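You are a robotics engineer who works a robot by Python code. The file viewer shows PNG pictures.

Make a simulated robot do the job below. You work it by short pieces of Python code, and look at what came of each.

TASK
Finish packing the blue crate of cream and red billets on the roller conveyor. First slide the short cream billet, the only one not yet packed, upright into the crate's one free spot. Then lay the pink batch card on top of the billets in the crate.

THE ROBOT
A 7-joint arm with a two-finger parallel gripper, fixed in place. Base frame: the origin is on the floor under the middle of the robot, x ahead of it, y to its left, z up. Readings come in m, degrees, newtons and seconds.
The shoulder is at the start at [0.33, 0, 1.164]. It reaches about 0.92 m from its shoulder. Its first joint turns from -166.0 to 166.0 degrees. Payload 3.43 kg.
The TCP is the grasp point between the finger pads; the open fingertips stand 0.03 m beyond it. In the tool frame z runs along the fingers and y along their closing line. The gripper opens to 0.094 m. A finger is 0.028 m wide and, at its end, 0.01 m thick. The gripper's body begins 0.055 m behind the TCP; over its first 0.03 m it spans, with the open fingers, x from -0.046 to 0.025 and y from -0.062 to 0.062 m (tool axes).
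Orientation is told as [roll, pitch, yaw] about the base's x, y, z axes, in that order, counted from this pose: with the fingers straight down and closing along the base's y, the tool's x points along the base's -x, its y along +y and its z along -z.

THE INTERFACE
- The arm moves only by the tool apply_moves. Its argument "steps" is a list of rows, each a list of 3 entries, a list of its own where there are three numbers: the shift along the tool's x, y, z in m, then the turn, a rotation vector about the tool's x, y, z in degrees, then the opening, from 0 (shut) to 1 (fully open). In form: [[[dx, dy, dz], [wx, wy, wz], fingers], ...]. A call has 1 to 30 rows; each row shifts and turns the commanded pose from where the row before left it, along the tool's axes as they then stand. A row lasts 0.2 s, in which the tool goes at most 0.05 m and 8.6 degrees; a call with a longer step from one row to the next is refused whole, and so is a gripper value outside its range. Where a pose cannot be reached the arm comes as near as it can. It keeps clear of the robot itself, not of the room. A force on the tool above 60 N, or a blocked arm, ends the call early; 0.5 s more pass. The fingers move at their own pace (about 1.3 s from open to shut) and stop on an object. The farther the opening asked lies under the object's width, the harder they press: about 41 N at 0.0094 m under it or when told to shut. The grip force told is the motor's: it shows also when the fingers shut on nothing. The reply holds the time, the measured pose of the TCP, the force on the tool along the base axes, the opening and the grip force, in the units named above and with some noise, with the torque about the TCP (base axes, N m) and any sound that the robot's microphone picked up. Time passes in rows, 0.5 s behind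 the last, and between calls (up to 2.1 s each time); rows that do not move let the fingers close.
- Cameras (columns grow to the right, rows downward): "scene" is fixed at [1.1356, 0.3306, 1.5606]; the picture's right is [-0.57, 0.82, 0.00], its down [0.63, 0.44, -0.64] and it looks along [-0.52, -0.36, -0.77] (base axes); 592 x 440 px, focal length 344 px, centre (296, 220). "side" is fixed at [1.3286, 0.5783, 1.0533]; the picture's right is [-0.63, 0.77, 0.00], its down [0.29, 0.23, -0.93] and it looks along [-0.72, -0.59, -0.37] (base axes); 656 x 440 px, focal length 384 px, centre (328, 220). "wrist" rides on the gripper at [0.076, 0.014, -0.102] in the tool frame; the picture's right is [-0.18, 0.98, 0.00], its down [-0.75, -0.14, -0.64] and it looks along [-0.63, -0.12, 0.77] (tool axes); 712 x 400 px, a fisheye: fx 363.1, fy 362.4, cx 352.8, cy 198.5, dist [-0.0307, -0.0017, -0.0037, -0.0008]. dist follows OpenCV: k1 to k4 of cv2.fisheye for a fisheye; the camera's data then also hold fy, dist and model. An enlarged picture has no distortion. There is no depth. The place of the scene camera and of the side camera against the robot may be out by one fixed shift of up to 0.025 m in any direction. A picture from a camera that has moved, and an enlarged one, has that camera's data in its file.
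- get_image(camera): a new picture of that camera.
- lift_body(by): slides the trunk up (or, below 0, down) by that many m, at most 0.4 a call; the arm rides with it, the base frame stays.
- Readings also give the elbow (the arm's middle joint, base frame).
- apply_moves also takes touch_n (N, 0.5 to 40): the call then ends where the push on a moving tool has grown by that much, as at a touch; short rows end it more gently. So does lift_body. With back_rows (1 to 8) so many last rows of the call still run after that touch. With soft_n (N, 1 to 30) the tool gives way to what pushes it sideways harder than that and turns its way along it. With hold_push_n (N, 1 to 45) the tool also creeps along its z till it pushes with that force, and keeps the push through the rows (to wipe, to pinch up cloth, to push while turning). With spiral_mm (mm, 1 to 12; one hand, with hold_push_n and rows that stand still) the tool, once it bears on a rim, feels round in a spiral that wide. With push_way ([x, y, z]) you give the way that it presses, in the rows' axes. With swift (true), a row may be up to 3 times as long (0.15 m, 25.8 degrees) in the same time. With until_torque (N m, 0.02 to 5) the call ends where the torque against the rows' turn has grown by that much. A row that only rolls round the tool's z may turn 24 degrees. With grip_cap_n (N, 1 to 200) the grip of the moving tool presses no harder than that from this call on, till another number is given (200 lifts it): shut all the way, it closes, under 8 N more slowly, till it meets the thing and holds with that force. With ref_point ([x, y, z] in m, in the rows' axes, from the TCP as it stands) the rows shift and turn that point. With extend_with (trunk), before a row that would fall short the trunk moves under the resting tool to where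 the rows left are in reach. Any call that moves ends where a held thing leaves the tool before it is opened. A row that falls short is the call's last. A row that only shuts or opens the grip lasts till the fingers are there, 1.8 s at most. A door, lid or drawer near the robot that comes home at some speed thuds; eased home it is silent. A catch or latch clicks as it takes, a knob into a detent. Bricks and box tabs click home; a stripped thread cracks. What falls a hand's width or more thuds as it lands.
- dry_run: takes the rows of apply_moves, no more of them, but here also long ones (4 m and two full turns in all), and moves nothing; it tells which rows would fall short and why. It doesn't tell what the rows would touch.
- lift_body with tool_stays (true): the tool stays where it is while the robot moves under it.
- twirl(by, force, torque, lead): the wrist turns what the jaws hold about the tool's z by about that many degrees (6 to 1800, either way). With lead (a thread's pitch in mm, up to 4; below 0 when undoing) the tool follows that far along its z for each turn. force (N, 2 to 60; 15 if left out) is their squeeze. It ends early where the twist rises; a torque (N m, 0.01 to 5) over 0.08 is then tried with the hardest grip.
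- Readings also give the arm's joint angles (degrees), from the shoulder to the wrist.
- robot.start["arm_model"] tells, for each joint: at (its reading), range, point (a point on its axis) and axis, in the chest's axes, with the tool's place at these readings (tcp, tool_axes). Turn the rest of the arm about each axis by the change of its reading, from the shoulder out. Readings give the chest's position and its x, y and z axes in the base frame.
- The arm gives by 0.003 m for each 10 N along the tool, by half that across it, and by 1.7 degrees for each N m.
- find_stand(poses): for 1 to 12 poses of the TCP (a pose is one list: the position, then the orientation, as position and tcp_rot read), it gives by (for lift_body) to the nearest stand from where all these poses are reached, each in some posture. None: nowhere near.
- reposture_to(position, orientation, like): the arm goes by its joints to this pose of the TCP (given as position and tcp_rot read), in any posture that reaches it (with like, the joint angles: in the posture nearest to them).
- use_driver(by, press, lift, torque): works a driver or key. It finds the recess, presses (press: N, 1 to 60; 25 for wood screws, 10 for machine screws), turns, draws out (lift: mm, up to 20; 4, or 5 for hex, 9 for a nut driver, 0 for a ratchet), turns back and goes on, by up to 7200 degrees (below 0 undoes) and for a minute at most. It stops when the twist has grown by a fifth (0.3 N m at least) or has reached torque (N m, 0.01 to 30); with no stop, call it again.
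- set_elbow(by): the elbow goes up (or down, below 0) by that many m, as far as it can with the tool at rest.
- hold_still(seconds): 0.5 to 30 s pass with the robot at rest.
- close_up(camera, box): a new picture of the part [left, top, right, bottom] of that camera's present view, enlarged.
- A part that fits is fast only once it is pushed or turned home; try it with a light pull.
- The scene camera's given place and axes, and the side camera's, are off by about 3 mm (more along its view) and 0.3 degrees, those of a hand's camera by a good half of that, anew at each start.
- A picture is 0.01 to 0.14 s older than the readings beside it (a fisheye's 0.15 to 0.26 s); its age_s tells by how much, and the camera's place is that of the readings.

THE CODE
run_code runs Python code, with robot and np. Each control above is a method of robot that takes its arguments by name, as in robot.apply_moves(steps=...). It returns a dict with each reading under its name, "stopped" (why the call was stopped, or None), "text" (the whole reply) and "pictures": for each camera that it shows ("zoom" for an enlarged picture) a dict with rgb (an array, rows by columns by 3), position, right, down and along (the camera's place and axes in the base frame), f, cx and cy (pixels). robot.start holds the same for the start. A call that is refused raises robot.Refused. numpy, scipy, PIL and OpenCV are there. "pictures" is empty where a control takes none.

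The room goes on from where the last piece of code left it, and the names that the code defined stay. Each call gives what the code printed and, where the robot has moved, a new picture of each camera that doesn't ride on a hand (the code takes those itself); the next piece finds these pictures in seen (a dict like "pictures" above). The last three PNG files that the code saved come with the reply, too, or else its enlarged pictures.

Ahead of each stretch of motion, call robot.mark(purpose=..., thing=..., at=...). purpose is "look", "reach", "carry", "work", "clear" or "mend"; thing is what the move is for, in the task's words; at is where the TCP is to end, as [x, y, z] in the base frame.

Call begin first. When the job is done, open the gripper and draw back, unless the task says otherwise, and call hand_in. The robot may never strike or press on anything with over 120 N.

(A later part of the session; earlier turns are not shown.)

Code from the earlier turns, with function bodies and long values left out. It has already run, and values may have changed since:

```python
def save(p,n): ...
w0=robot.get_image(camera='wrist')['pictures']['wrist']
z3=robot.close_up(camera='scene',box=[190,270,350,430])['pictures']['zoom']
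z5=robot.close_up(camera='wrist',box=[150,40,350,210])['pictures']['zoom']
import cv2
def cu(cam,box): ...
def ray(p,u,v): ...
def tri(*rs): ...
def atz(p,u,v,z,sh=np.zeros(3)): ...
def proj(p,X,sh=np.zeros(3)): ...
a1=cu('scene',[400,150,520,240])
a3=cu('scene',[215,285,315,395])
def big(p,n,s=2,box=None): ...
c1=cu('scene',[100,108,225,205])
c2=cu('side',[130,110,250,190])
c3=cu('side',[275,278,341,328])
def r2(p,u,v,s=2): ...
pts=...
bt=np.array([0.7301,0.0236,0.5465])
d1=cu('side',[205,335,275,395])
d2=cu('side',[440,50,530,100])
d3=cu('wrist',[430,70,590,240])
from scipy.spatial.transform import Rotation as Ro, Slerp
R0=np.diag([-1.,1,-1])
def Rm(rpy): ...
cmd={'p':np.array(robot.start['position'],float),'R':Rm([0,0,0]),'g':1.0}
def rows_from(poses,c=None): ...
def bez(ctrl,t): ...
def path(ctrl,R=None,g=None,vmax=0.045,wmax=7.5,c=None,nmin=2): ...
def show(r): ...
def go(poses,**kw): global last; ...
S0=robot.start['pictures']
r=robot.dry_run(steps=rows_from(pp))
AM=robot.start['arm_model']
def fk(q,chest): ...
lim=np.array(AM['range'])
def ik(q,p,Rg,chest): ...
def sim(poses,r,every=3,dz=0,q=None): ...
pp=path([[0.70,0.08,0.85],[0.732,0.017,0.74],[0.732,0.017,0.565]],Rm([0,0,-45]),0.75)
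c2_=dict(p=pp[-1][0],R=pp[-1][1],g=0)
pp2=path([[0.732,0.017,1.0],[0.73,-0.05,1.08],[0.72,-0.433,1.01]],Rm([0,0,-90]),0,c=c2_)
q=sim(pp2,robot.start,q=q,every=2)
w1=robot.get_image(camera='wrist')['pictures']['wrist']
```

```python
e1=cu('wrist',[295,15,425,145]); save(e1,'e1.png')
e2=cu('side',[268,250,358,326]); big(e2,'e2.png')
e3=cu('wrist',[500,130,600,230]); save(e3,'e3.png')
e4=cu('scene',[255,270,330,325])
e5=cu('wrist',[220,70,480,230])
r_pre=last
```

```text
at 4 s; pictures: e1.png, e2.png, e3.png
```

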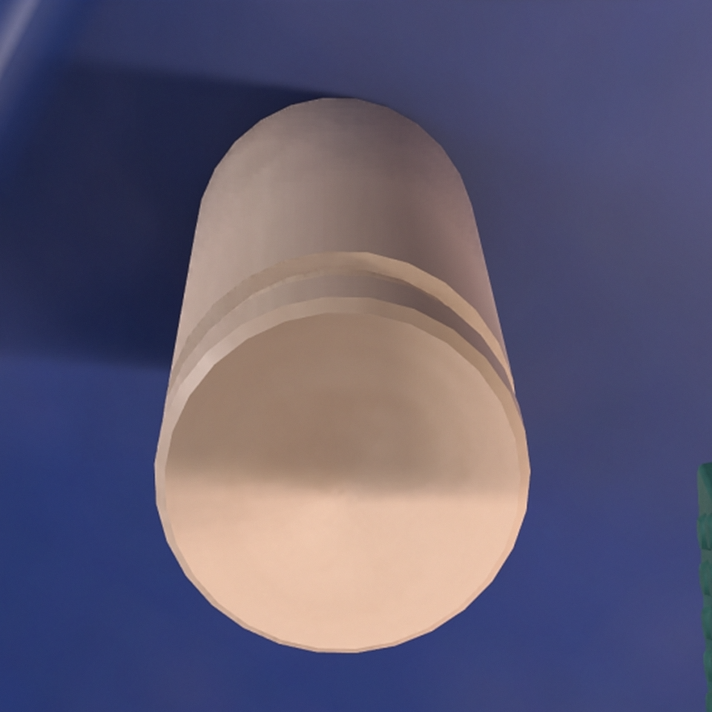

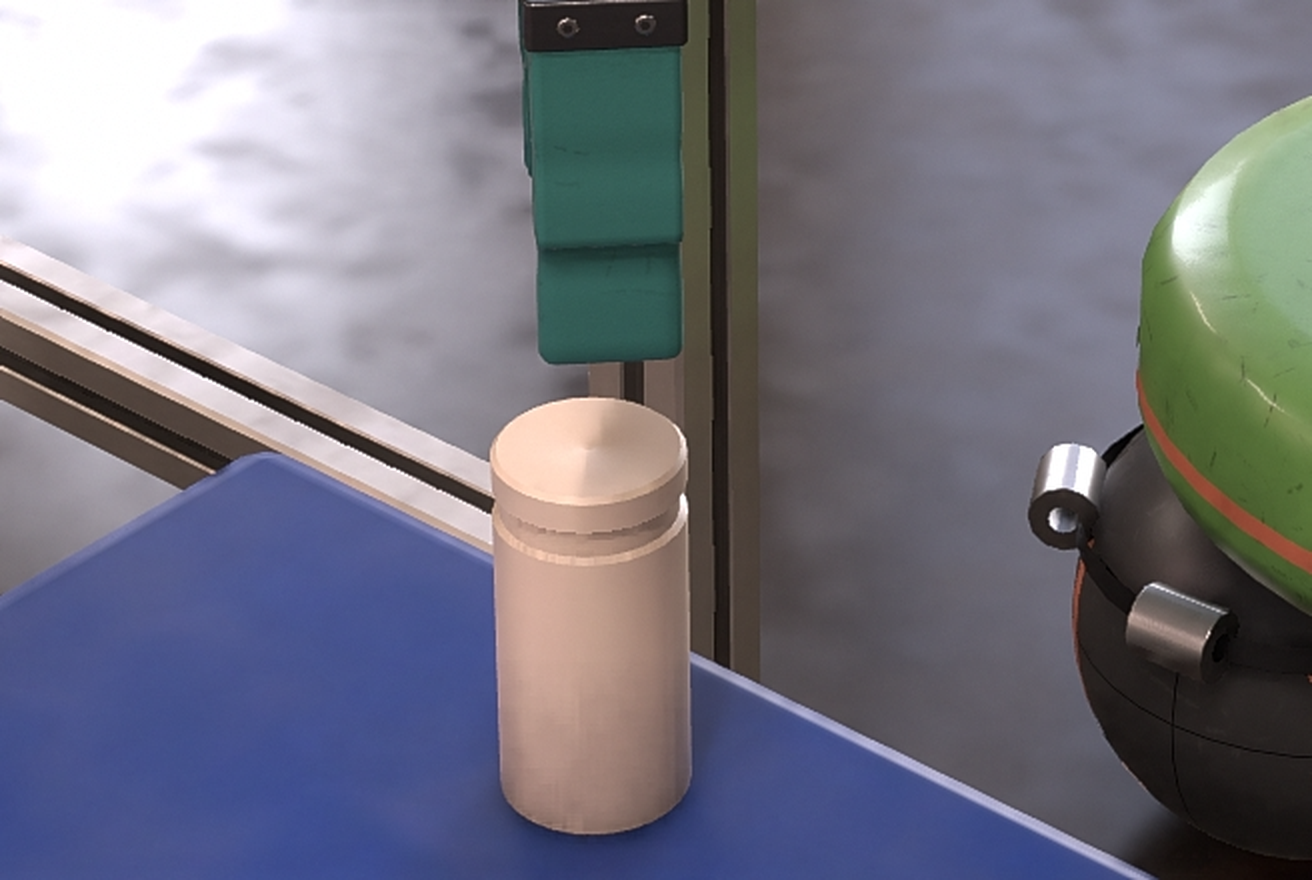

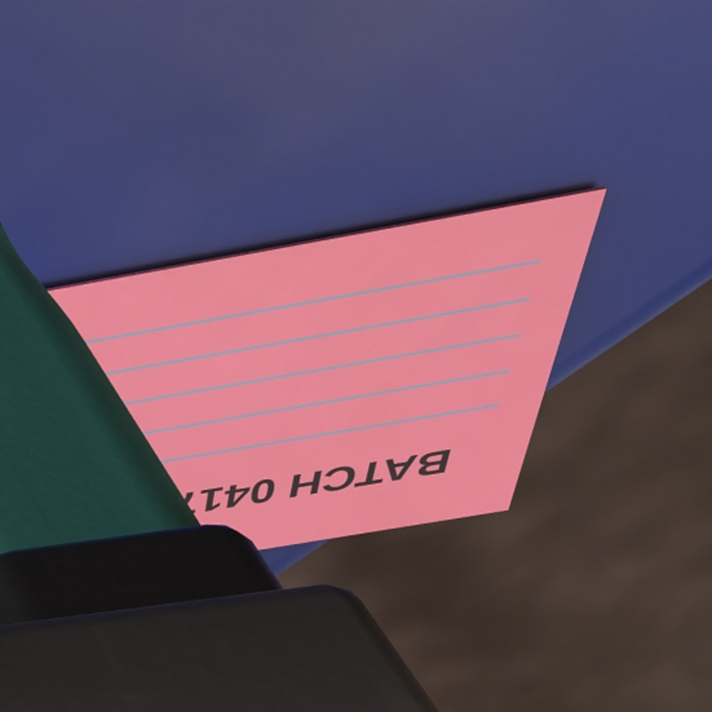

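```python
from scipy.optimize import least_squares
def fitcirc(p,uv,r,x0):
    f=lambda x:[np.linalg.norm(atz(p,u,v,x[2])[:2]-x[:2])-r for u,v in uv]
    s=least_squares(f,x0,x_scale=0.001);return s.x,np.abs(s.fun).max()
top=[(155,465),(157,500),(166,535),(208,602),(239,626),(275,644),(315,652),(356,652),(397,644),(434,628),(468,604),(495,574),(514,541),(526,506),(530,470),(527,435),(333,297),(369,297),(405,305),(297,301),(263,313)]
B,e=fitcirc(e1,top,0.021,[0.73,0.02,0.55]);print(B,e)
bot=[(327,98),(353,98),(380,104),(301,102),(276,112),(405,116),(232,147),(446,153)]
f=lambda z:[np.linalg.norm(atz(e1,u,v,z[0])[:2]-B[:2])-0.021 for u,v in bot]
s=least_squares(f,[0.47],x_scale=.001);print(s.x,s.fun)
ctr=proj(e1,B+[0,0,.0012])[0]
print('wrist-wrist',tri(ray(e1,*ctr),ray(z5,298,357)))
print('cardA',tri(ray(e3,509,510),ray(z5,495,619)),'cardB',tri(ray(e3,606,188.5),ray(z5,532,559)))
for z in (0.468,0.47,0.472,0.474):
    a,b=atz(e3,509,510,z),atz(e3,606,188.5,z);print(a,b,np.linalg.norm(a-b))
# fingertip outer edge in the side picture
Rt=Rm(last['tcp_rot']);pt=np.array(last['position'])
F=[pt+Rt@np.array([sx*0.014,0.034+0.009,0.03]) for sx in(-1,1)]
for sh in ([0,0,0],B+[0,0,.0012]-bt):
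    print(sh,proj(e2,F,np.array(sh))*2)
F=[pt+Rt@np.array([sx*0.014,sy*0.034,0.03]) for sx in(-1,1) for sy in (-1,1)]
print(proj(e5,F)); 
im=e5['rgb'].copy()
for u,v in proj(e5,F): cv2.circle(im,(int(round(u)),int(round(v))),2,(255,0,0),-1)
big({'rgb':im},'e5.png',box=(0,150,712,550))
```

```text
[0.7351 0.0173 0.5468] 0.00028408243488056706
[0.4632] [-0.      0.      0.      0.0001  0.     -0.0001  0.     -0.0002]
wrist-wrist (array([0.7349, 0.0178, 0.5491]), [0.00011800898432856347, 0.00011800898432856176])
cardA (array([1.0301, 0.0334, 0.4614]), [0.0009420597081448984, 0.0009420597081449244]) cardB (array([0.9718, 0.0853, 0.4632]), [0.0013263496921439477, 0.0013263496921441219])
[1.0206 0.0354 0.468 ] [0.9651 0.086  0.468 ] 0.07506908911827112
[1.018  0.0358 0.47  ] [0.963  0.0859 0.47  ] 0.07448873280502595
[1.0155 0.0361 0.472 ] [0.9608 0.0859 0.472 ] 0.0739083764917807
[1.0129 0.0365 0.474 ] [0.9587 0.0859 0.474 ] 0.07332802017853554
[0, 0, 0] [[487.9567 358.922 ]
 [627.8479 351.564 ]]
[ 0.005  -0.0063  0.0015] [[528.5085 365.5746]
 [668.2108 358.2014]]
[[195.2075 448.2068]
 [568.053  391.3222]
 [143.6846 314.748 ]
 [560.5905 243.004 ]]
at 4 s; pictures: e5.png
```

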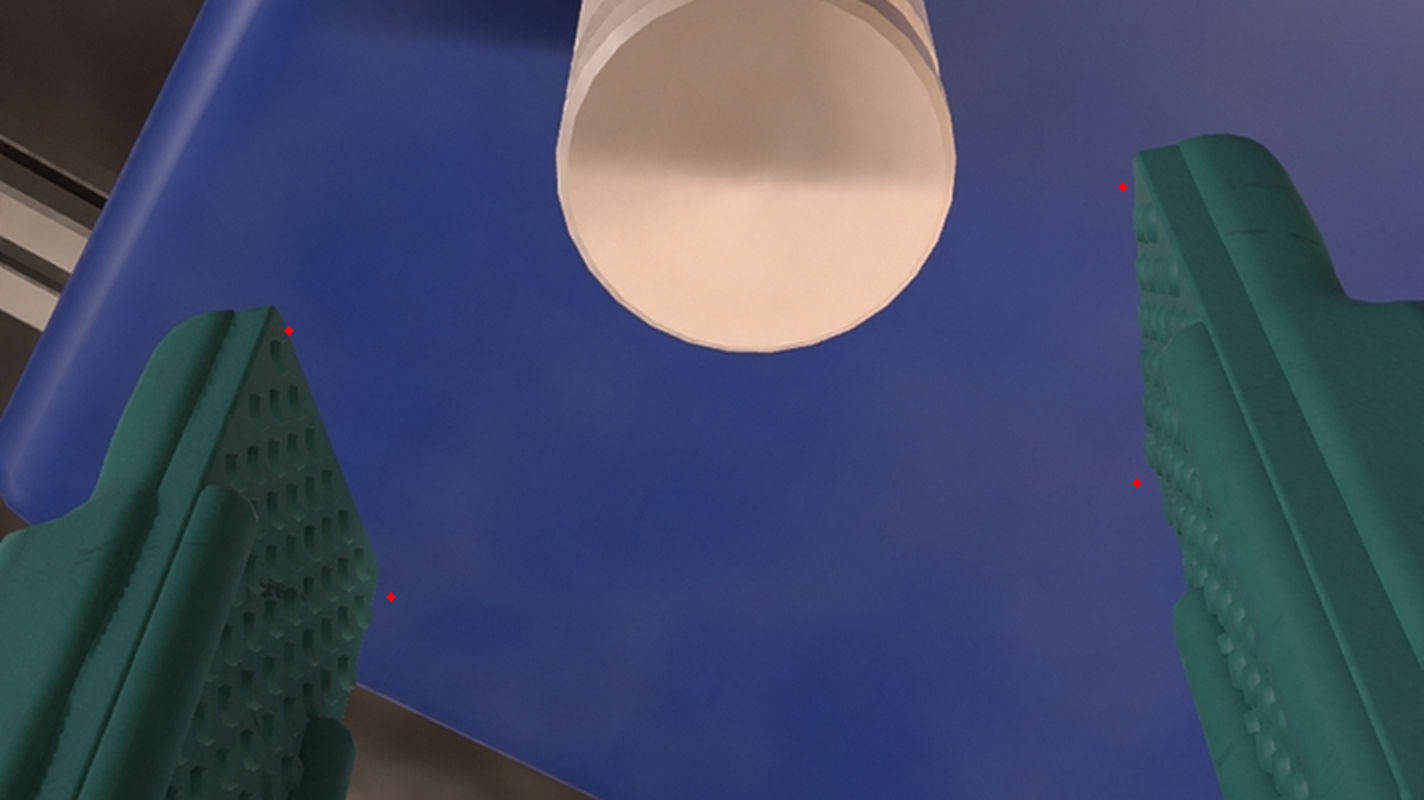

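```python
def h(u,v,s=2): return ((u+.5)/s-.5,(v+.5)/s-.5)
CR=Rm(robot.start['tcp_rot']).T@np.stack([w0['right'],w0['down'],w0['along']],1)  # camera axes in tool frame
CP=Rm(robot.start['tcp_rot']).T@(w0['position']-np.array(robot.start['position']))
print(CR,CP, Rt.T@(e5['position']-pt))
def axes(p): return np.stack([p['right'],p['down'],p['along']],1)
def toolpose(p):
    R=axes(p)@CR.T;U,_,V=np.linalg.svd(R);R=U@V
    return np.array(p['position'])-R@CP,R
def kind(p):
    if np.allclose(p['position'],S0['scene']['position']): return 'scene'
    if np.allclose(p['position'],S0['side']['position']): return 'side'
    return 'wrist'
def fix(p,cal=None):
    cal=CAL if cal is None else cal
    k=kind(p);q=dict(p);A=axes(p)
    if k=='wrist':
        t,R=toolpose(p);q['position']=p['position']+R@cal[0:3];A=A@Ro.from_rotvec(cal[3:6]).as_matrix()
    else:
        o=9 if k=='scene' else 15
        q['position']=p['position']+cal[6:9]+cal[o:o+3];A=A@Ro.from_rotvec(cal[o+3:o+6]).as_matrix()
    q['right'],q['down'],q['along']=A.T
    return q
obs=[('bt',z3,(350.5,80)),('bt',c3,(320,94)),('bt',z5,(298,357)),('bt',e1,tuple(ctr)),('bt',a3,(395.5,58)),
('A',a3,(188,417.5)),('A',d1,h(304,786)),('A',z5,(495,619)),('A',e3,(509,510)),
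('B',a3,(289.5,393.5)),('B',d1,h(877,723)),('B',z5,(532,559)),('B',e3,(606,188.5)),
('C',a3,(264,228)),('C',d1,h(902,108)),('D',a3,(169,249)),('D',d1,h(405,155))]
for k,(a,b) in pts.items():
    if k[0]=='b' and k[1].isdigit(): obs+=[(k,c1,h(*a)),(k,c2,h(*b))]
# tool-fixed points: (picture, pose picture, sx, sy, gap, extra y, uv, sigma px)
tobs=[(d3,d3,1,1,.0938,0,(120,177),3),(z5,z5,1,-1,.0938,0,(372,417),2),(z5,z5,-1,-1,.0938,0,(439,570),4),(d3,d3,-1,1,.0938,0,(118,376),8),
(e5,e5,1,-1,.068,0,(137,303),1.5),(e5,e5,-1,-1,.068,0,(189.5,435),3),(e5,e5,1,1,.068,0,(567.5,226),1.5),(e5,e5,-1,1,.068,0,(573.5,378),5),
(d2,z5,-1,-1,.0938,0,h(206,614),2),(d2,z5,1,-1,.0938,0,h(287,606),2),(d2,z5,-1,1,.0938,0,h(977,640),2),
(e2,e5,-1,1,.068,0.007,h(540,365),2),(e2,e5,1,1,.068,0.007,h(681,358),2),
(a1,z5,-1,1,.0938,0,(344,373),2),(a1,z5,-1,-1,.0938,0,(122,274),2)]
def bundle():
    names=sorted({o[0] for o in obs})
    X0=np.array([tri(*[ray(p,*uv) for n,p,uv in obs if n==k])[0] for k in names])
    sig=np.r_[[.002]*3,[.003]*3,[.015]*3,[.003]*3,[.005]*3,[.003]*3,[.005]*3,.001,.0005,.001]
    def res(x):
        cal=x[:24];X=dict(zip(names,x[24:].reshape(-1,3)));r=[cal/sig]
        for n,p,uv in obs:
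            r.append((proj(fix(p,cal),X[n])[0]-uv)/(p['f']*(0.0015 if kind(p)=='wrist' else 0.0007)))
        for p,pp_,sx,sy,g,ey,uv,s in tobs:
            t,R=toolpose(pp_)
            r.append((proj(fix(p,cal),t+R@np.array([sx*(.014+cal[22]),sy*(g/2+.001+ey+cal[21]),.03+cal[23]]))[0]-uv)/s)
        return np.concatenate(r)
    s=least_squares(res,np.r_[np.zeros(24),X0.ravel()],x_scale=.001)
    print('rms',np.sqrt(np.mean(s.fun**2)),np.abs(s.fun).max())
    return s.x[:24],dict(zip(names,s.x[24:].reshape(-1,3)))
CAL,X=bundle();print(CAL.reshape(-1,3))
for k in X: print(k,X[k])
print(fitcirc(fix(e1),top,0.021,[0.73,0.02,0.55]))
print([np.linalg.norm(X[a]-X[b]) for a,b in('AB','BC','CD','DA')])
```

```text
[[-0.1853 -0.7535 -0.6307]
 [ 0.9827 -0.1421 -0.1189]
 [ 0.     -0.6418  0.7668]] [ 0.0772  0.0155 -0.1023] [ 0.0788  0.0152 -0.1022]
rms 0.294202909775742 0.9619143372484903
[[-0.0005 -0.0007 -0.0011]
 [ 0.0023 -0.0003  0.002 ]
 [ 0.0065 -0.0069  0.0027]
 [ 0.0004  0.0007  0.    ]
 [ 0.0022  0.0009  0.0009]
 [-0.0001 -0.001   0.0001]
 [-0.0013  0.001  -0.0038]
 [ 0.0001 -0.0001  0.0003]]
A [1.0242 0.0341 0.4659]
B [0.9683 0.0853 0.4661]
C [ 0.8832 -0.0076  0.4672]
D [ 0.9391 -0.059   0.4668]
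b00 [ 0.59   -0.6722  0.86  ]
b01 [ 0.5889 -0.626   0.8598]
b02 [ 0.5895 -0.5788  0.8599]
b03 [ 0.5891 -0.5327  0.8599]
b04 [ 0.5898 -0.488   0.8601]
b10 [ 0.6331 -0.672   0.8597]
b20 [ 0.6766 -0.6703  0.8597]
b21 [ 0.6765 -0.624   0.8595]
b22 [ 0.6764 -0.58    0.8593]
b23 [ 0.6766 -0.534   0.8595]
b24 [ 0.6768 -0.4867  0.8596]
bt [0.7348 0.0167 0.5487]
(array([0.7348, 0.0168, 0.5476]), np.float64(0.0002742085789606413))
[np.float64(0.07584513734637968), np.float64(0.12596760683736485), np.float64(0.07597283390356459), np.float64(0.1261182819617171)]
at 4 s; pictures: none, as the robot has not moved
```

```python
for p in (w1,e1,e3,e5): print(p['position'],Rt.T@(p['position']-pt),Ro.from_matrix(toolpose(p)[1]@R0.T).as_euler('xyz',degrees=True))
for i in range(3):
    r=robot.get_image(camera='wrist');print(r['text'],r['pictures']['wrist']['position'])
for p in (S0['wrist'],w0,z5,d3): print(p['position'])
```

```text
[0.6879 0.0825 0.7267] [ 0.0788  0.0152 -0.1022] [ -0.1294   0.119  -45.0309]
[0.6879 0.0825 0.7267] [ 0.0788  0.0152 -0.1022] [ -0.1294   0.119  -45.0309]
[0.6879 0.0825 0.7267] [ 0.0788  0.0152 -0.1022] [ -0.1294   0.119  -45.0309]
[0.6879 0.0825 0.7267] [ 0.0788  0.0152 -0.1022] [ -0.1294   0.119  -45.0309]
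taken [0.6879 0.0825 0.7267]
taken [0.6879 0.0825 0.7267]
taken [0.6879 0.0825 0.7267]
[0.4965 0.3323 1.1549]
[0.4965 0.3323 1.1549]
[0.4965 0.3323 1.1549]
[0.4965 0.3323 1.1549]
at 4 s; pictures: none, as the robot has not moved
```

```python
tg=np.array([0.7348,0.0167,0.562])
robot.mark(purpose='reach',thing='short cream billet',at=tg.tolist())
pp=path([[0.7348,0.0167,0.60],tg],vmax=0.025)
pp.append((pp[-1][0],pp[-1][1],0.0))
go(pp)
f1=cu('wrist',[270,20,440,220]); save(f1,'f1.png')
f2=cu('side',[268,250,358,326]); save(f2,'f2.png')
print(toolpose(f1)[0])
```

```text
time: 6.1
position: [0.7341, 0.0169, 0.5621]
tcp_rot: [-0.1, 0.0, -45.1]
contact_force: [-1.0, 0.8, -0.2]
ft_torque: [0.01, 0.02, 0.03]
finger_gap: 0.0001
gripper_force: 32.0
joint angles: [46.2, 61.6, -132.3, 95.9, 50.6, -57.3, 117.9]
elbow: [0.5653, -0.2093, 0.9665]
joints allow a turn about the tool's z of: [100.0, -300.0]
trunk travel left (down, up): [-0.359, 0.251]
chest position: [0.3304, -0.0006, 1.1629]
chest axes: [[1.0, -0.0003, -0.0002], [0.0003, 1.0, 0.0], [0.0002, 0.0, 1.0]]
[0.7337 0.0142 0.5614]
at 7 s; pictures: scene, side, f1.png, f2.png
```

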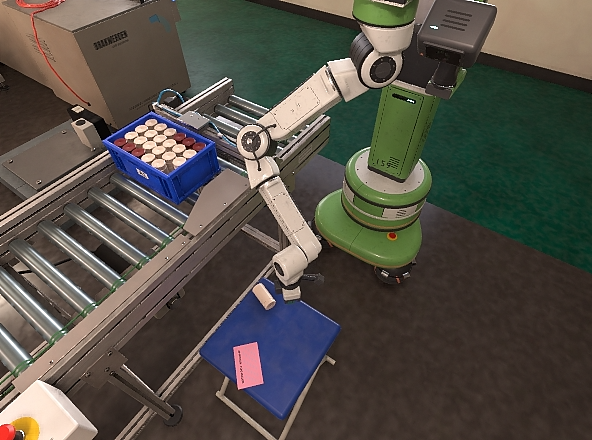

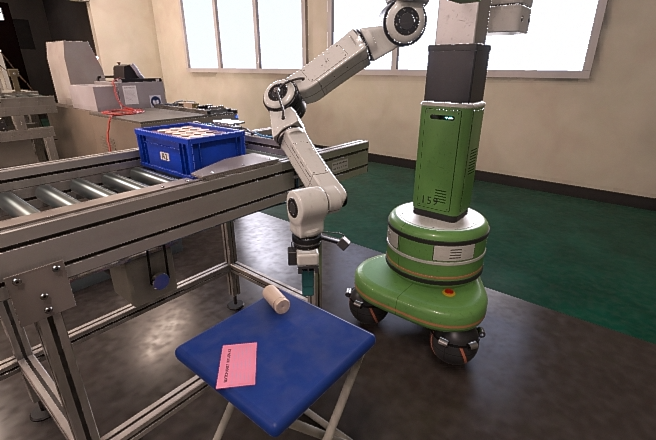

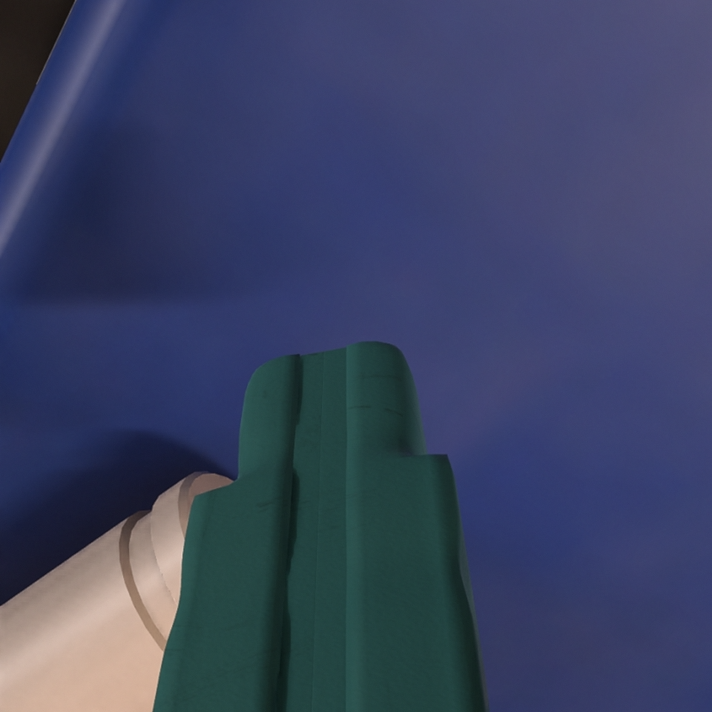

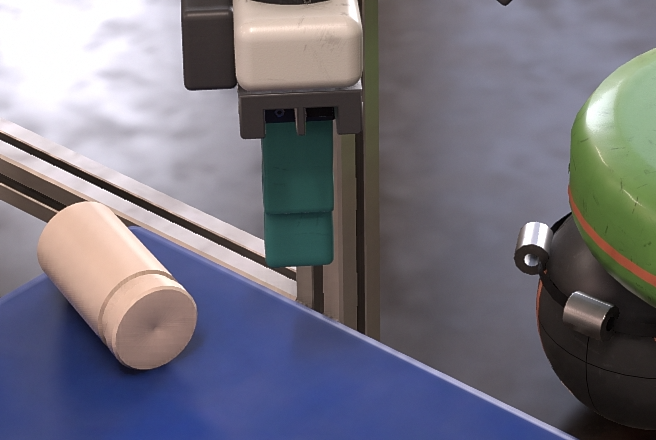

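```python
g1=cu('side',[215,255,335,345]); big(g1,'g1.png')
g2=cu('scene',[215,255,335,345]); big(g2,'g2.png')
w2=robot.get_image(camera='wrist')['pictures']['wrist']; big(w2,'w2.png')
print(toolpose(w2)[0])
print(np.array([np.r_[r[0],r[1],r[2]] for r in rows_from(pp,dict(p=np.array([0.732,0.017,0.625]),R=Rm([0,0,-45]),g=.72))]))
```

```text
[0.7337 0.0143 0.5617]
[[-0.0008  0.0006  0.0105  0.      0.      0.      0.72  ]
 [-0.001   0.0008  0.021   0.      0.      0.      0.72  ]
 [-0.0004  0.0003  0.021   0.      0.      0.      0.72  ]
 [-0.      0.      0.0105  0.      0.      0.      0.72  ]
 [ 0.      0.      0.      0.      0.      0.      0.    ]]
at 7 s; pictures: g1.png, g2.png, w2.png
```

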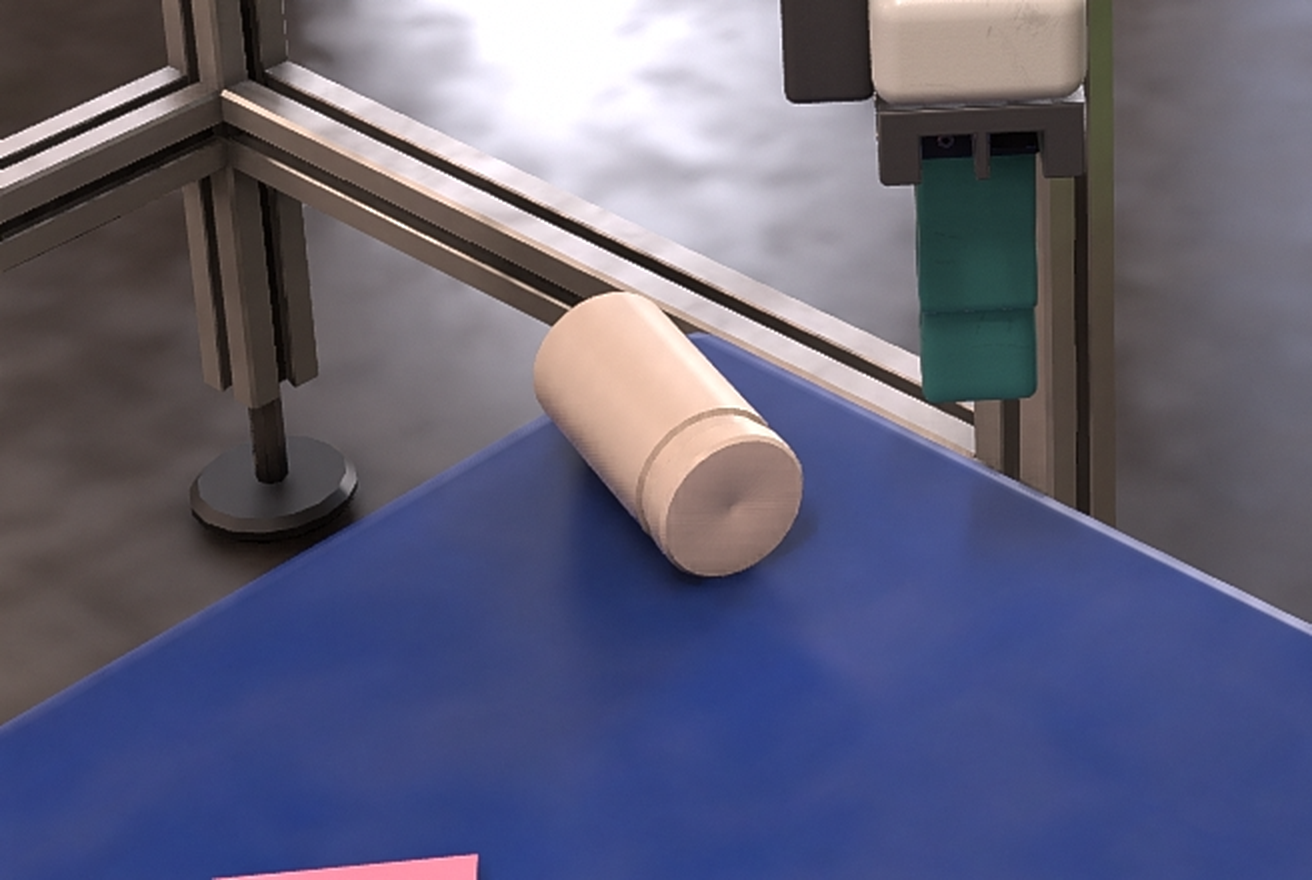

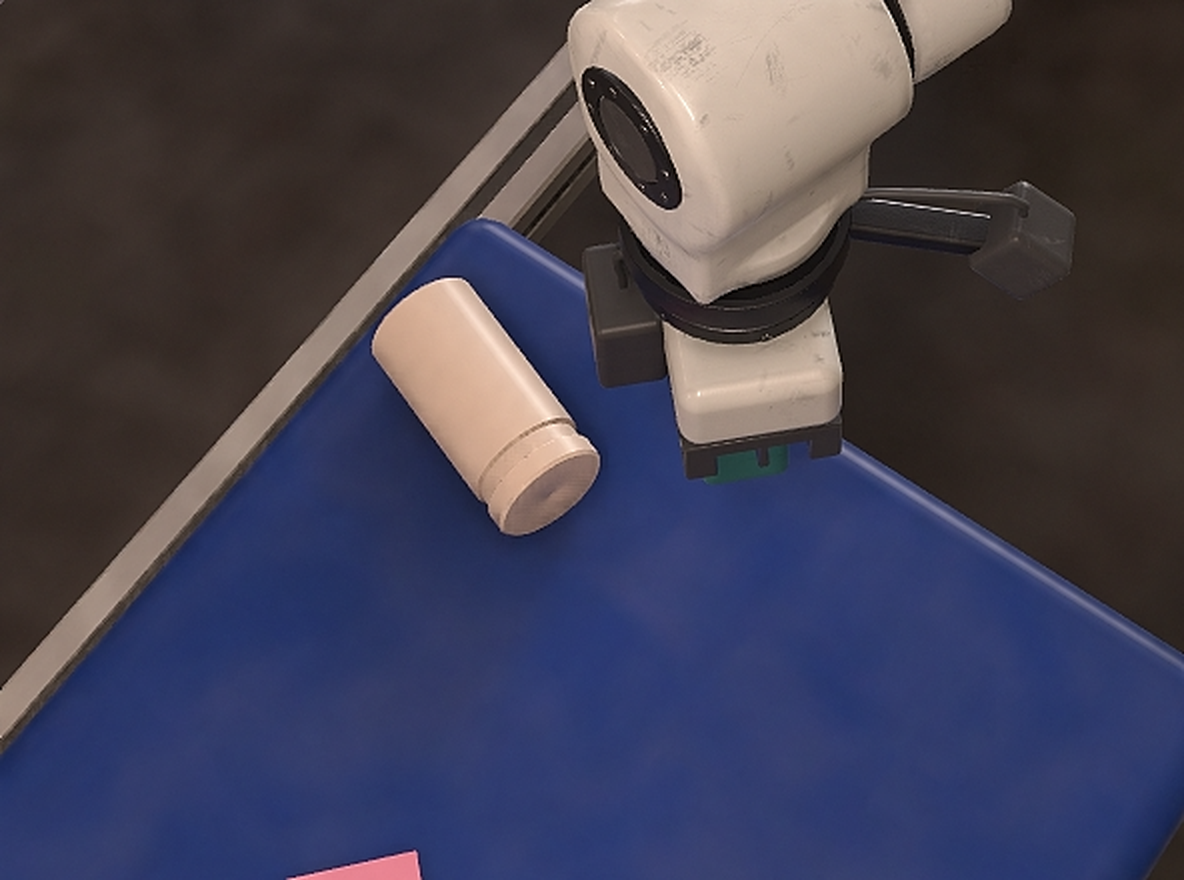

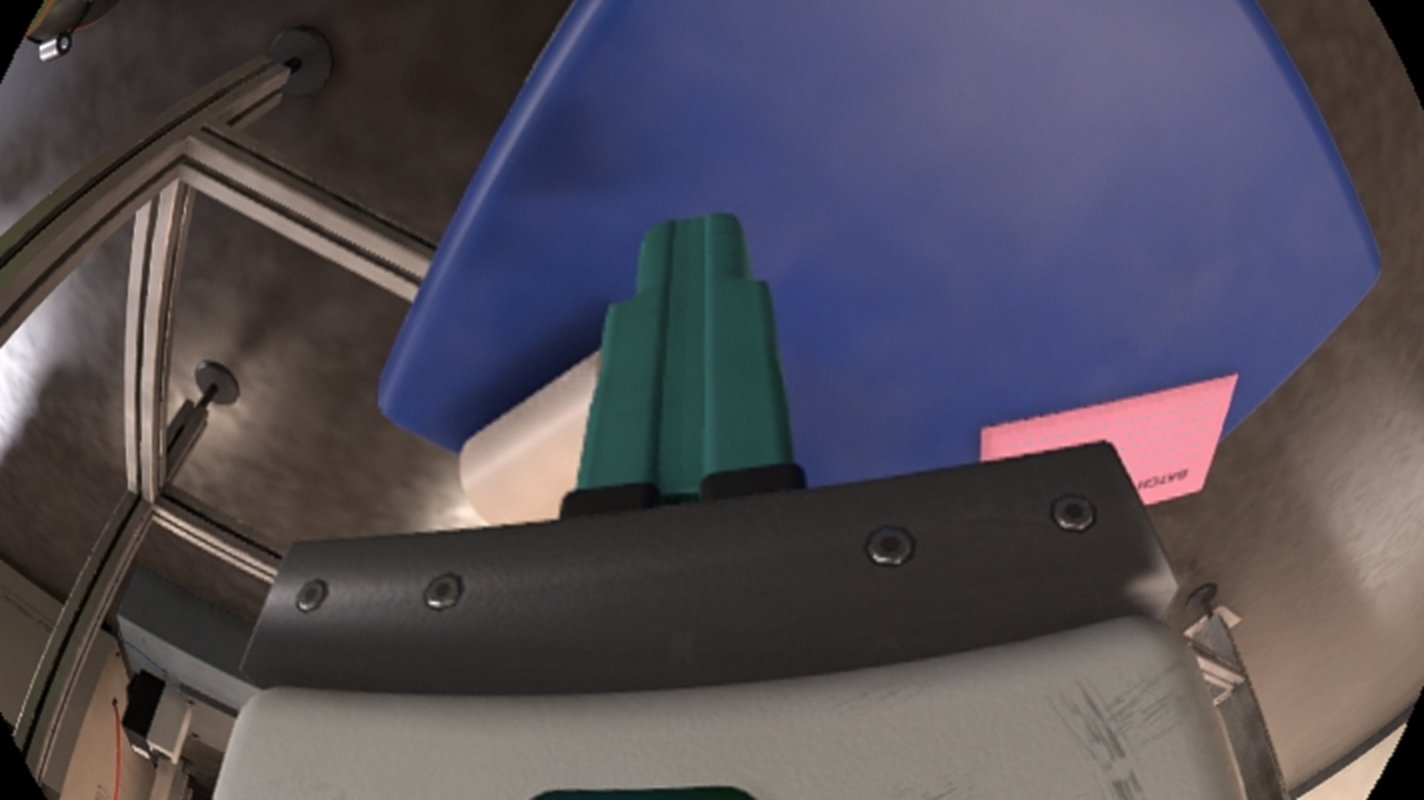

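```python
print('rest check',ray(f2,156,324)[1],ray(g1,*h(733,506))[1])
T,e=tri(ray(fix(g1),*h(733,506)),ray(fix(g2),*h(549,491)));print(T,e)
t,R=toolpose(f1);o,d=ray(fix(f1),323,351);o=R.T@(o-t);d=R.T@d;print('shut tip',o+d*(0.0303-o[2])/d[2])
def basis(a):
    a=a/np.linalg.norm(a);u=np.cross(a,[1,0,0] if abs(a[0])<.8 else [0,1,0]);u/=np.linalg.norm(u);return u,np.cross(a,u)
def cylhull(p,T,a,L=0.084,r=0.021):
    u,v=basis(a);th=np.linspace(0,2*np.pi,120)[:,None];c=np.cos(th)*u+np.sin(th)*v
    Q=np.vstack([T+c*(r-.0012),T+a*.0012+c*r,T+a*(L-.0012)+c*r,T+a*L+c*(r-.0012)])
    return cv2.convexHull(proj(p,Q).astype(np.float32))
def outline(p,seed):
    im=p['rgb'].astype(int);m=((im[...,0]-im[...,2]>8)&(im[...,0]>115)).astype(np.uint8)
    m=cv2.morphologyEx(m,cv2.MORPH_CLOSE,np.ones((3,3),np.uint8))
    m=cv2.morphologyEx(m,cv2.MORPH_OPEN,cv2.getStructuringElement(cv2.MORPH_ELLIPSE,(27,27)))
    n,l=cv2.connectedComponents(m);m=(l==l[seed[1],seed[0]]).astype(np.uint8)
    return max(cv2.findContours(m,cv2.RETR_EXTERNAL,cv2.CHAIN_APPROX_NONE)[0],key=len)[::4,0].astype(float)
O=[(fix(g1),outline(g1,(330,210))),(fix(g2),outline(g2,(240,200)))]
def res(x):
    a=np.array([np.cos(x[3]),np.sin(x[3]),0]);r=[]
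    for p,o in O:
        H=cylhull(p,x[:3],a,x[4]);r+=[cv2.pointPolygonTest(H,tuple(q),True)-.5 for q in o]
    return r
s=least_squares(res,np.r_[T,np.radians(255),.084],diff_step=1e-3,loss='soft_l1',x_scale=[.001]*3+[.02,.001]);print(s.x,np.degrees(s.x[3]),np.std(s.fun))
BT=s.x[:3];baz=s.x[3];BL=s.x[4]
print('bottom',BT+BL*np.array([np.cos(baz),np.sin(baz),0]))
print('card C,B now',tri(ray(fix(g1),*h(477,854)),ray(fix(g2),*h(416,851))), atz(fix(w2),*h(982,427),0.4668),atz(fix(w2),*h(1238,373),0.4668))
Rt=Rm(last['tcp_rot'])
for pt_ in (np.array(last['position']),toolpose(w2)[0]):
    print(proj(fix(g1),[pt_+Rt@np.array([sx*0.014,0.007,0.0303]) for sx in(-1,1)])*2)
print('fk',fk(last['joint angles'],np.array(last['chest position']))[0],fk(r_pre['joint angles'],np.array(r_pre['chest position']))[0],toolpose(w1)[0])
```

```text
rest check [-0.5645 -0.6066 -0.5597] [-0.563  -0.6068 -0.5612]
[ 0.7639 -0.0432  0.4856] [0.0004048167706667962, 0.0004048167706668663]
shut tip [ 0.0141 -0.0001  0.0303]
[ 0.7642 -0.0428  0.4865  4.3857  0.0837] 251.2812141390297 2.2589672552611653
bottom [ 0.7374 -0.122   0.4865]
card C,B now (array([ 0.8833, -0.0079,  0.4673]), [0.00016219413812044458, 0.00016219413812052774]) [ 0.8806 -0.0097  0.4668] [0.9664 0.0834 0.4668]
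[[ 920.8333  404.4842]
 [1031.9097  398.7844]]
[[ 914.5488  401.4895]
 [1025.4105  395.8098]]
fk [0.7351 0.0165 0.5619] [0.7322 0.0164 0.6237] [0.7312 0.0169 0.6243]
at 7 s; pictures: none, as the robot has not moved
```

```python
ax=np.array([np.cos(baz),np.sin(baz),0]);up=np.array([0,0,1.])
be=np.radians(30)
zt_=ax*np.cos(be)-up*np.sin(be); xt_=ax*np.sin(be)+up*np.cos(be); yt_=np.cross(zt_,xt_)
Rg=np.stack([xt_,yt_,zt_],1)
def rpy(R): return Ro.from_matrix(R@R0.T).as_euler('xyz',degrees=True)
cross=BT+ax*0.035
pg=cross-Rg@np.array([0.006,0,0.0303])
print('grasp',pg,rpy(Rg),'low corner',pg+Rg@[-.014,0,.0303],'body',pg+Rg@[-.046,0,-.055])
ppre=pg-zt_*0.035+up*0.03
dz=0.11
pA=path([[0.75,0.02,0.62],ppre+up*dz],Rg,0.78)
print(len(pA));q=sim(pA,last)
print(robot.dry_run(steps=rows_from(pA))['text'])
cB=dict(p=ppre,R=Rg,g=.78);pB=path([pg],c=cB,vmax=.02);q=sim(pB,last,dz=-dz,q=q)
zi=np.array([0,np.sin(be),-np.cos(be)]);xi=np.array([0,-np.cos(be),-np.sin(be)]);Ri=np.stack([xi,np.cross(zi,xi),zi],1)
print('axis at insertion',Ri@Rg.T@ax,rpy(Ri))
bot_t=Rg.T@(BT+ax*0.084-pg)
hole=np.array([0.7205,-0.441,0.869])
ph=hole+up*0.03-Ri@bot_t;print(ph)
cC=dict(p=pg,R=Rg,g=0);pC=path([pg+[0,0.02,0.15],[0.80,0.10,0.95],[0.76,-0.05,1.08],ph],Ri,c=cC);print(len(pC));q=sim(pC,last,dz=-dz,q=q,every=2)
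```

```text
grasp [ 0.7624 -0.0482  0.4964] [-0.     60.     71.2812] low corner [ 0.7562 -0.0664  0.4691] body [0.785  0.0187 0.4841]
19
[0.7353 0.0168 0.5641] [  45.   62. -132.   96.   53.  -58.  115.] elbow [ 0.5741 -0.2055  0.9694] 0.0
[0.74   0.0166 0.5806] [  37.   67. -130.   91.   71.  -63.   94.] elbow [ 0.6149 -0.1758  0.9979] 0.0
[0.746  0.014  0.5987] [  28.   69. -128.   83.   85.  -73.   70.] elbow [ 0.6436 -0.1339  1.0114] 0.0
[0.7525 0.0085 0.616 ] [  20.   70. -128.   75.   91.  -83.   49.] elbow [ 0.6602 -0.0895  1.0142] 0.0
[0.7596 0.0001 0.6318] [  13.   70. -130.   69.   92.  -92.   30.] elbow [ 0.6676 -0.0507  1.0125] 0.0
[ 0.7671 -0.0109  0.6457] [   9.   70. -134.   67.   90.  -97.   12.] elbow [ 0.6701 -0.025   1.0119] 0.0
[ 0.7721 -0.0195  0.6539] [   7.   71. -138.   69.   87.  -99.    1.] elbow [ 0.6718 -0.0166  1.0147] 0.0
every row is in reach
[ 0.7705 -0.0243  0.536 ] [   7.   70. -139.   68.   86.  -98.    1.] elbow [ 0.6693 -0.0169  0.899 ] 0.0
[ 0.7624 -0.0482  0.4964] [   7.   65. -141.   61.   84.  -95.   -2.] elbow [ 0.6539 -0.0161  0.8688] 0.0
axis at insertion [-0.  0. -1.] [  0. -30.  90.]
[ 0.7205 -0.451   0.9772]
22
[ 0.7625 -0.046   0.511 ] [   9.   68. -141.   67.   84.  -95.    0.] elbow [ 0.6625 -0.0298  0.8866] 0.0
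[ 0.765  -0.031   0.5834] [  17.   80. -137.   88.   85.  -95.    5.] elbow [ 0.683  -0.0783  0.9607] 0.0
[ 0.7693 -0.0127  0.6701] [  23.   91. -129.  104.   88.  -94.    5.] elbow [ 0.683  -0.12    1.0351] 0.0
[ 0.7729 -0.0013  0.7579] [  30.  100. -119.  114.   94.  -93.    3.] elbow [ 0.6653 -0.1569  1.1012] 0.0
[ 0.774  -0.0049  0.8463] [  39.  108. -107.  119.  101.  -91.   -4.] elbow [ 0.6299 -0.1956  1.1591] 0.0
[ 0.7704 -0.0372  0.9281] [ 51. 114. -94. 121. 109. -90. -14.] elbow [ 0.5733 -0.2419  1.2006] 0.0
[ 0.7613 -0.1047  0.9833] [ 66. 114. -84. 119. 115. -91. -29.] elbow [ 0.5031 -0.292   1.209 ] 0.0
[ 0.7502 -0.1894  1.0058] [ 77. 110. -78. 113. 117. -93. -46.] elbow [ 0.4427 -0.3301  1.1867] 0.0
[ 0.7394 -0.2773  1.0071] [ 83. 104. -76. 102. 119. -97. -62.] elbow [ 0.4074 -0.3515  1.1531] 0.0
[ 0.7294 -0.3648  0.9961] [  84.   99.  -76.   85.  120. -103.  -80.] elbow [ 0.4039 -0.3597  1.1217] 0.0
[ 0.7219 -0.4367  0.9808] [  79.   96.  -76.   63.  119. -111.  -96.] elbow [ 0.4348 -0.355   1.1037] 0.0
[ 0.7205 -0.451   0.9772] [  77.   96.  -76.   56.  118. -113. -100.] elbow [ 0.4476 -0.3512  1.1018] 0.0
at 7 s; pictures: scene, side
```

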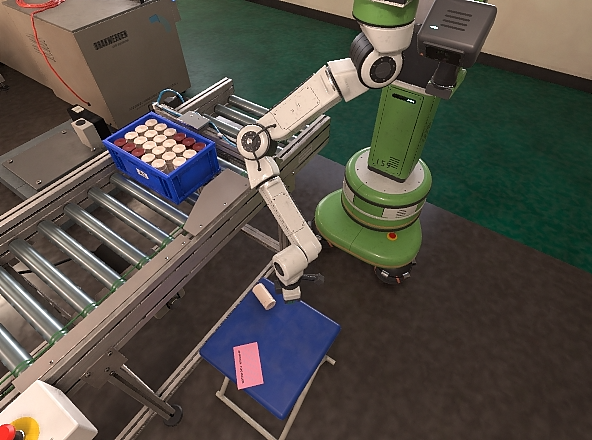

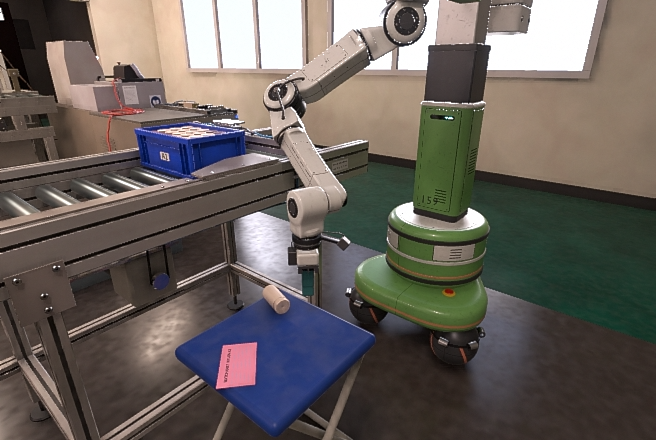

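```python
robot.mark(purpose='mend',thing='short cream billet',at=pg.round(4).tolist())
go(pA)
def lift(by,**kw):
    global last
    last=robot.lift_body(by=by,**kw);show(last)
    if not kw.get('tool_stays'): cmd['p']=cmd['p']+[0,0,by]
    return last
if not last['stopped'] and last['elbow'][1]>-0.11:
    lift(-dz)
    w3=robot.get_image(camera='wrist')['pictures']['wrist']; big(w3,'w3.png')
print(cmd['p'],last['stopped'])
```

```text
time: 10.9
position: [0.772, -0.0181, 0.6519]
tcp_rot: [-0.5, 60.1, 70.8]
contact_force: [0.0, 0.2, -0.5]
ft_torque: [0.0, 0.0, 0.01]
finger_gap: 0.0717
gripper_force: 0.0
joint angles: [7.5, 70.0, -137.2, 68.6, 85.2, -100.0, 1.1]
elbow: [0.6696, -0.0202, 1.0112]
joints allow a turn about the tool's z of: [170.0, -170.0]
trunk travel left (down, up): [-0.359, 0.251]
chest position: [0.3305, 0.0003, 1.1645]
chest axes: [[1.0, 0.0, -0.0002], [0.0, 1.0, -0.0001], [0.0002, 0.0001, 1.0]]
time: 12.7
position: [0.7721, -0.0185, 0.5438]
tcp_rot: [-0.6, 60.1, 70.7]
contact_force: [0.2, -0.5, 0.4]
ft_torque: [0.0, 0.01, -0.03]
finger_gap: 0.0717
gripper_force: 0.0
joint angles: [7.2, 70.3, -137.7, 68.7, 85.9, -99.6, 1.3]
elbow: [0.6693, -0.0201, 0.9027]
trunk travel left (down, up): [-0.249, 0.361]
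chest position: [0.3304, 0.0017, 1.0541]
chest axes: [[1.0, 0.0, -0.0002], [0.0, 1.0, 0.0], [0.0002, 0.0, 1.0]]
[ 0.7721 -0.0195  0.5439] None
at 13 s; pictures: scene, side, w3.png
```

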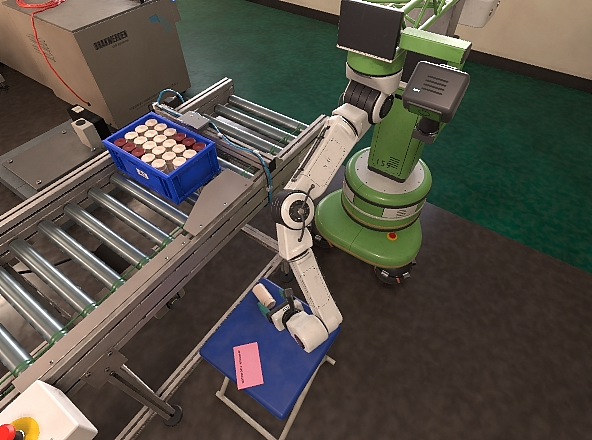

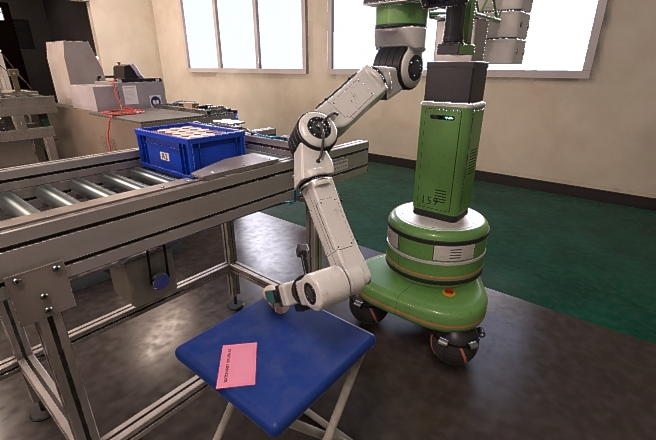

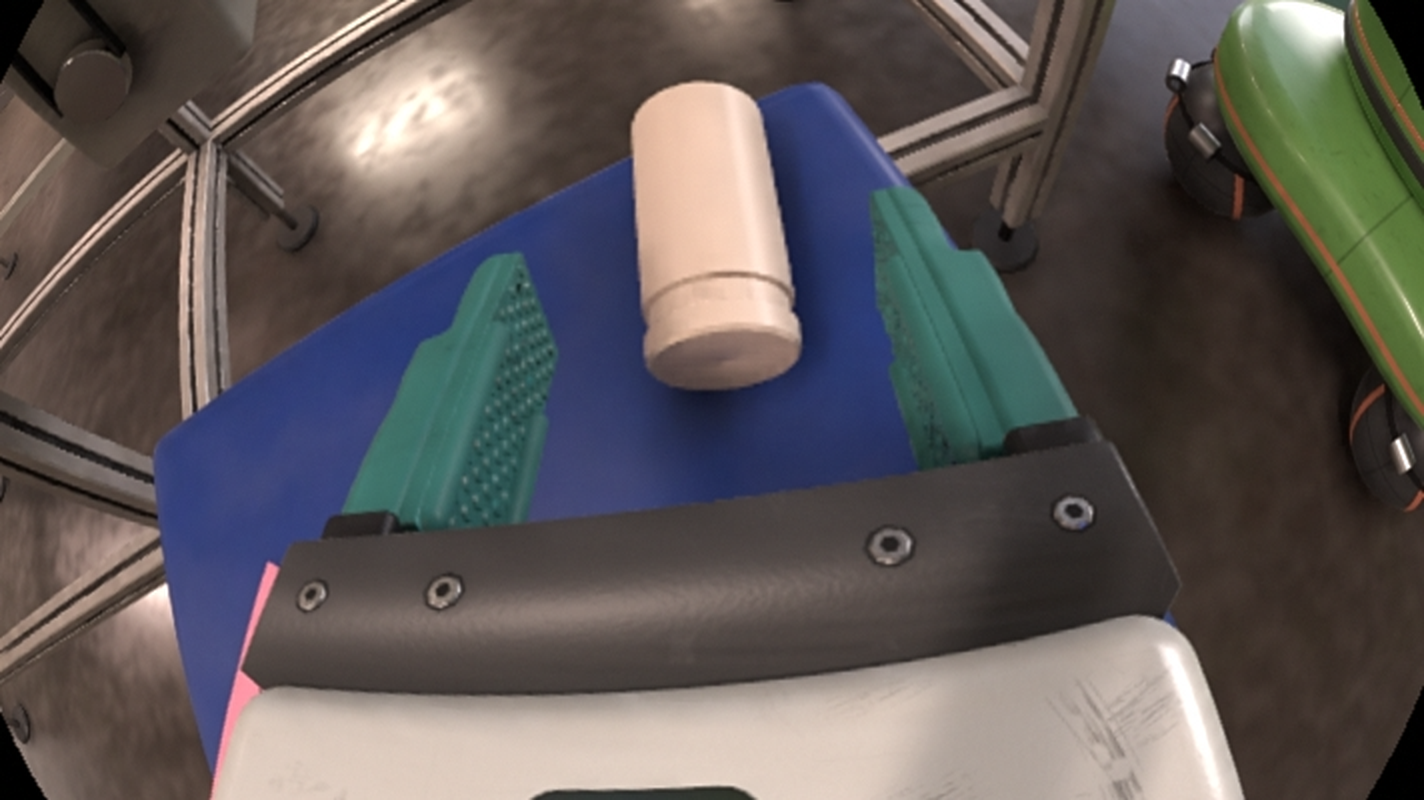

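```python
def fixw(p,t=None,R=None):
    # wrist picture placed by the TCP reading and the hand-eye fit
    t=np.array(last['position']) if t is None else t;R=Rm(last['tcp_rot']) if R is None else R
    q=dict(p);q['position']=t+R@(CP+CAL[:3]);q['right'],q['down'],q['along']=(R@CR@Ro.from_rotvec(CAL[3:6]).as_matrix()).T
    return q
h1=cu('wrist',[260,25,450,215])
im=h1['rgb'].copy()
for p,c in ((fixw(h1),(255,0,0)),(fix(h1),(0,255,0))):
    cv2.polylines(im,[cylhull(p,BT,ax).round().astype(np.int32)],True,c,1)
save({'rgb':im},'h1.png');print(toolpose(h1)[0],rpy(toolpose(h1)[1]))
for cam,n in(('side','h2.png'),('scene','h3.png')):
    p=cu(cam,[240,268,330,335]);im=p['rgb'].copy();cv2.polylines(im,[cylhull(fix(p),BT,ax).round().astype(np.int32)],True,(255,0,0),1);save({'rgb':im},n)
```

```text
[ 0.7727 -0.0178  0.544 ] [-0.4515 59.9973 70.8263]
at 13 s; pictures: h1.png, h2.png, h3.png
```

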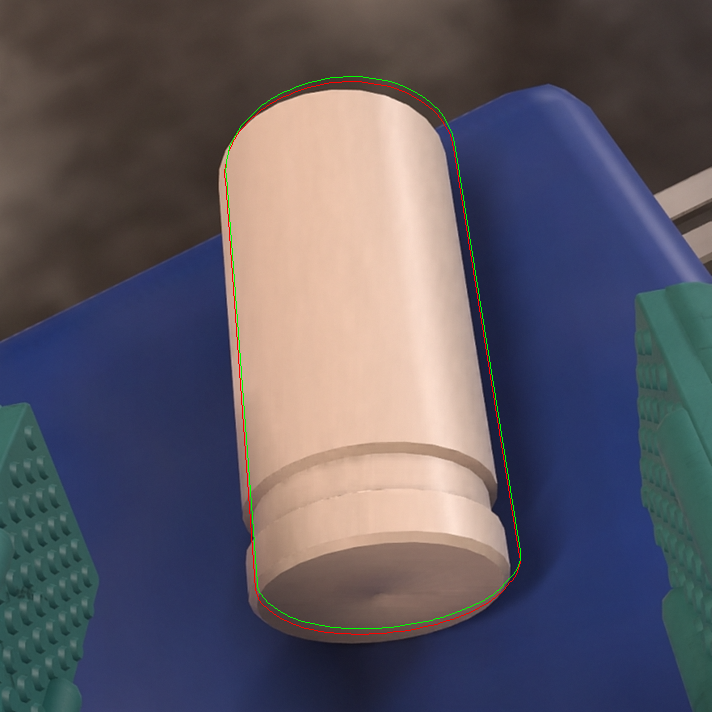

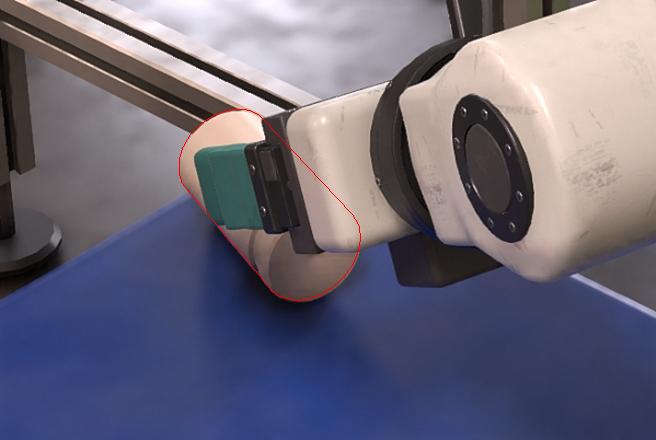

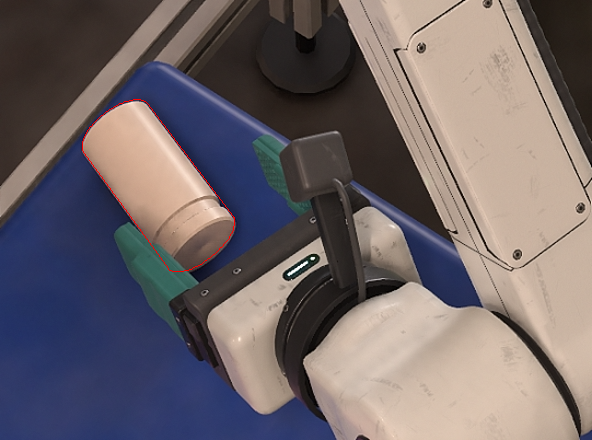

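```python
pg2=pg-0.001*yt_
robot.mark(purpose='mend',thing='short cream billet',at=pg2.round(4).tolist())
go(path([pg2],g=0.62,vmax=0.02))
i1=cu('wrist',[230,0,480,250]); save(i1,'i1.png')
i2=cu('side',[240,268,330,335]); save(i2,'i2.png')
i3=cu('scene',[240,268,330,335]); save(i3,'i3.png')
```

```text
time: 14.2
position: [0.7622, -0.0492, 0.4943]
tcp_rot: [-0.3, 60.2, 71.3]
contact_force: [-0.6, -0.3, 0.1]
ft_torque: [-0.05, 0.0, 0.01]
finger_gap: 0.0576
gripper_force: 0.1
joint angles: [9.6, 62.5, -136.6, 60.9, 77.9, -98.1, -2.5]
elbow: [0.6454, -0.025, 0.8578]
joints allow a turn about the tool's z of: [180.0, -170.0]
trunk travel left (down, up): [-0.249, 0.361]
chest position: [0.3293, 0.0003, 1.054]
chest axes: [[1.0, 0.0, -0.0002], [0.0, 1.0, 0.0], [0.0002, 0.0, 1.0]]
at 14 s; pictures: scene, side, i1.png, i2.png, i3.png
```

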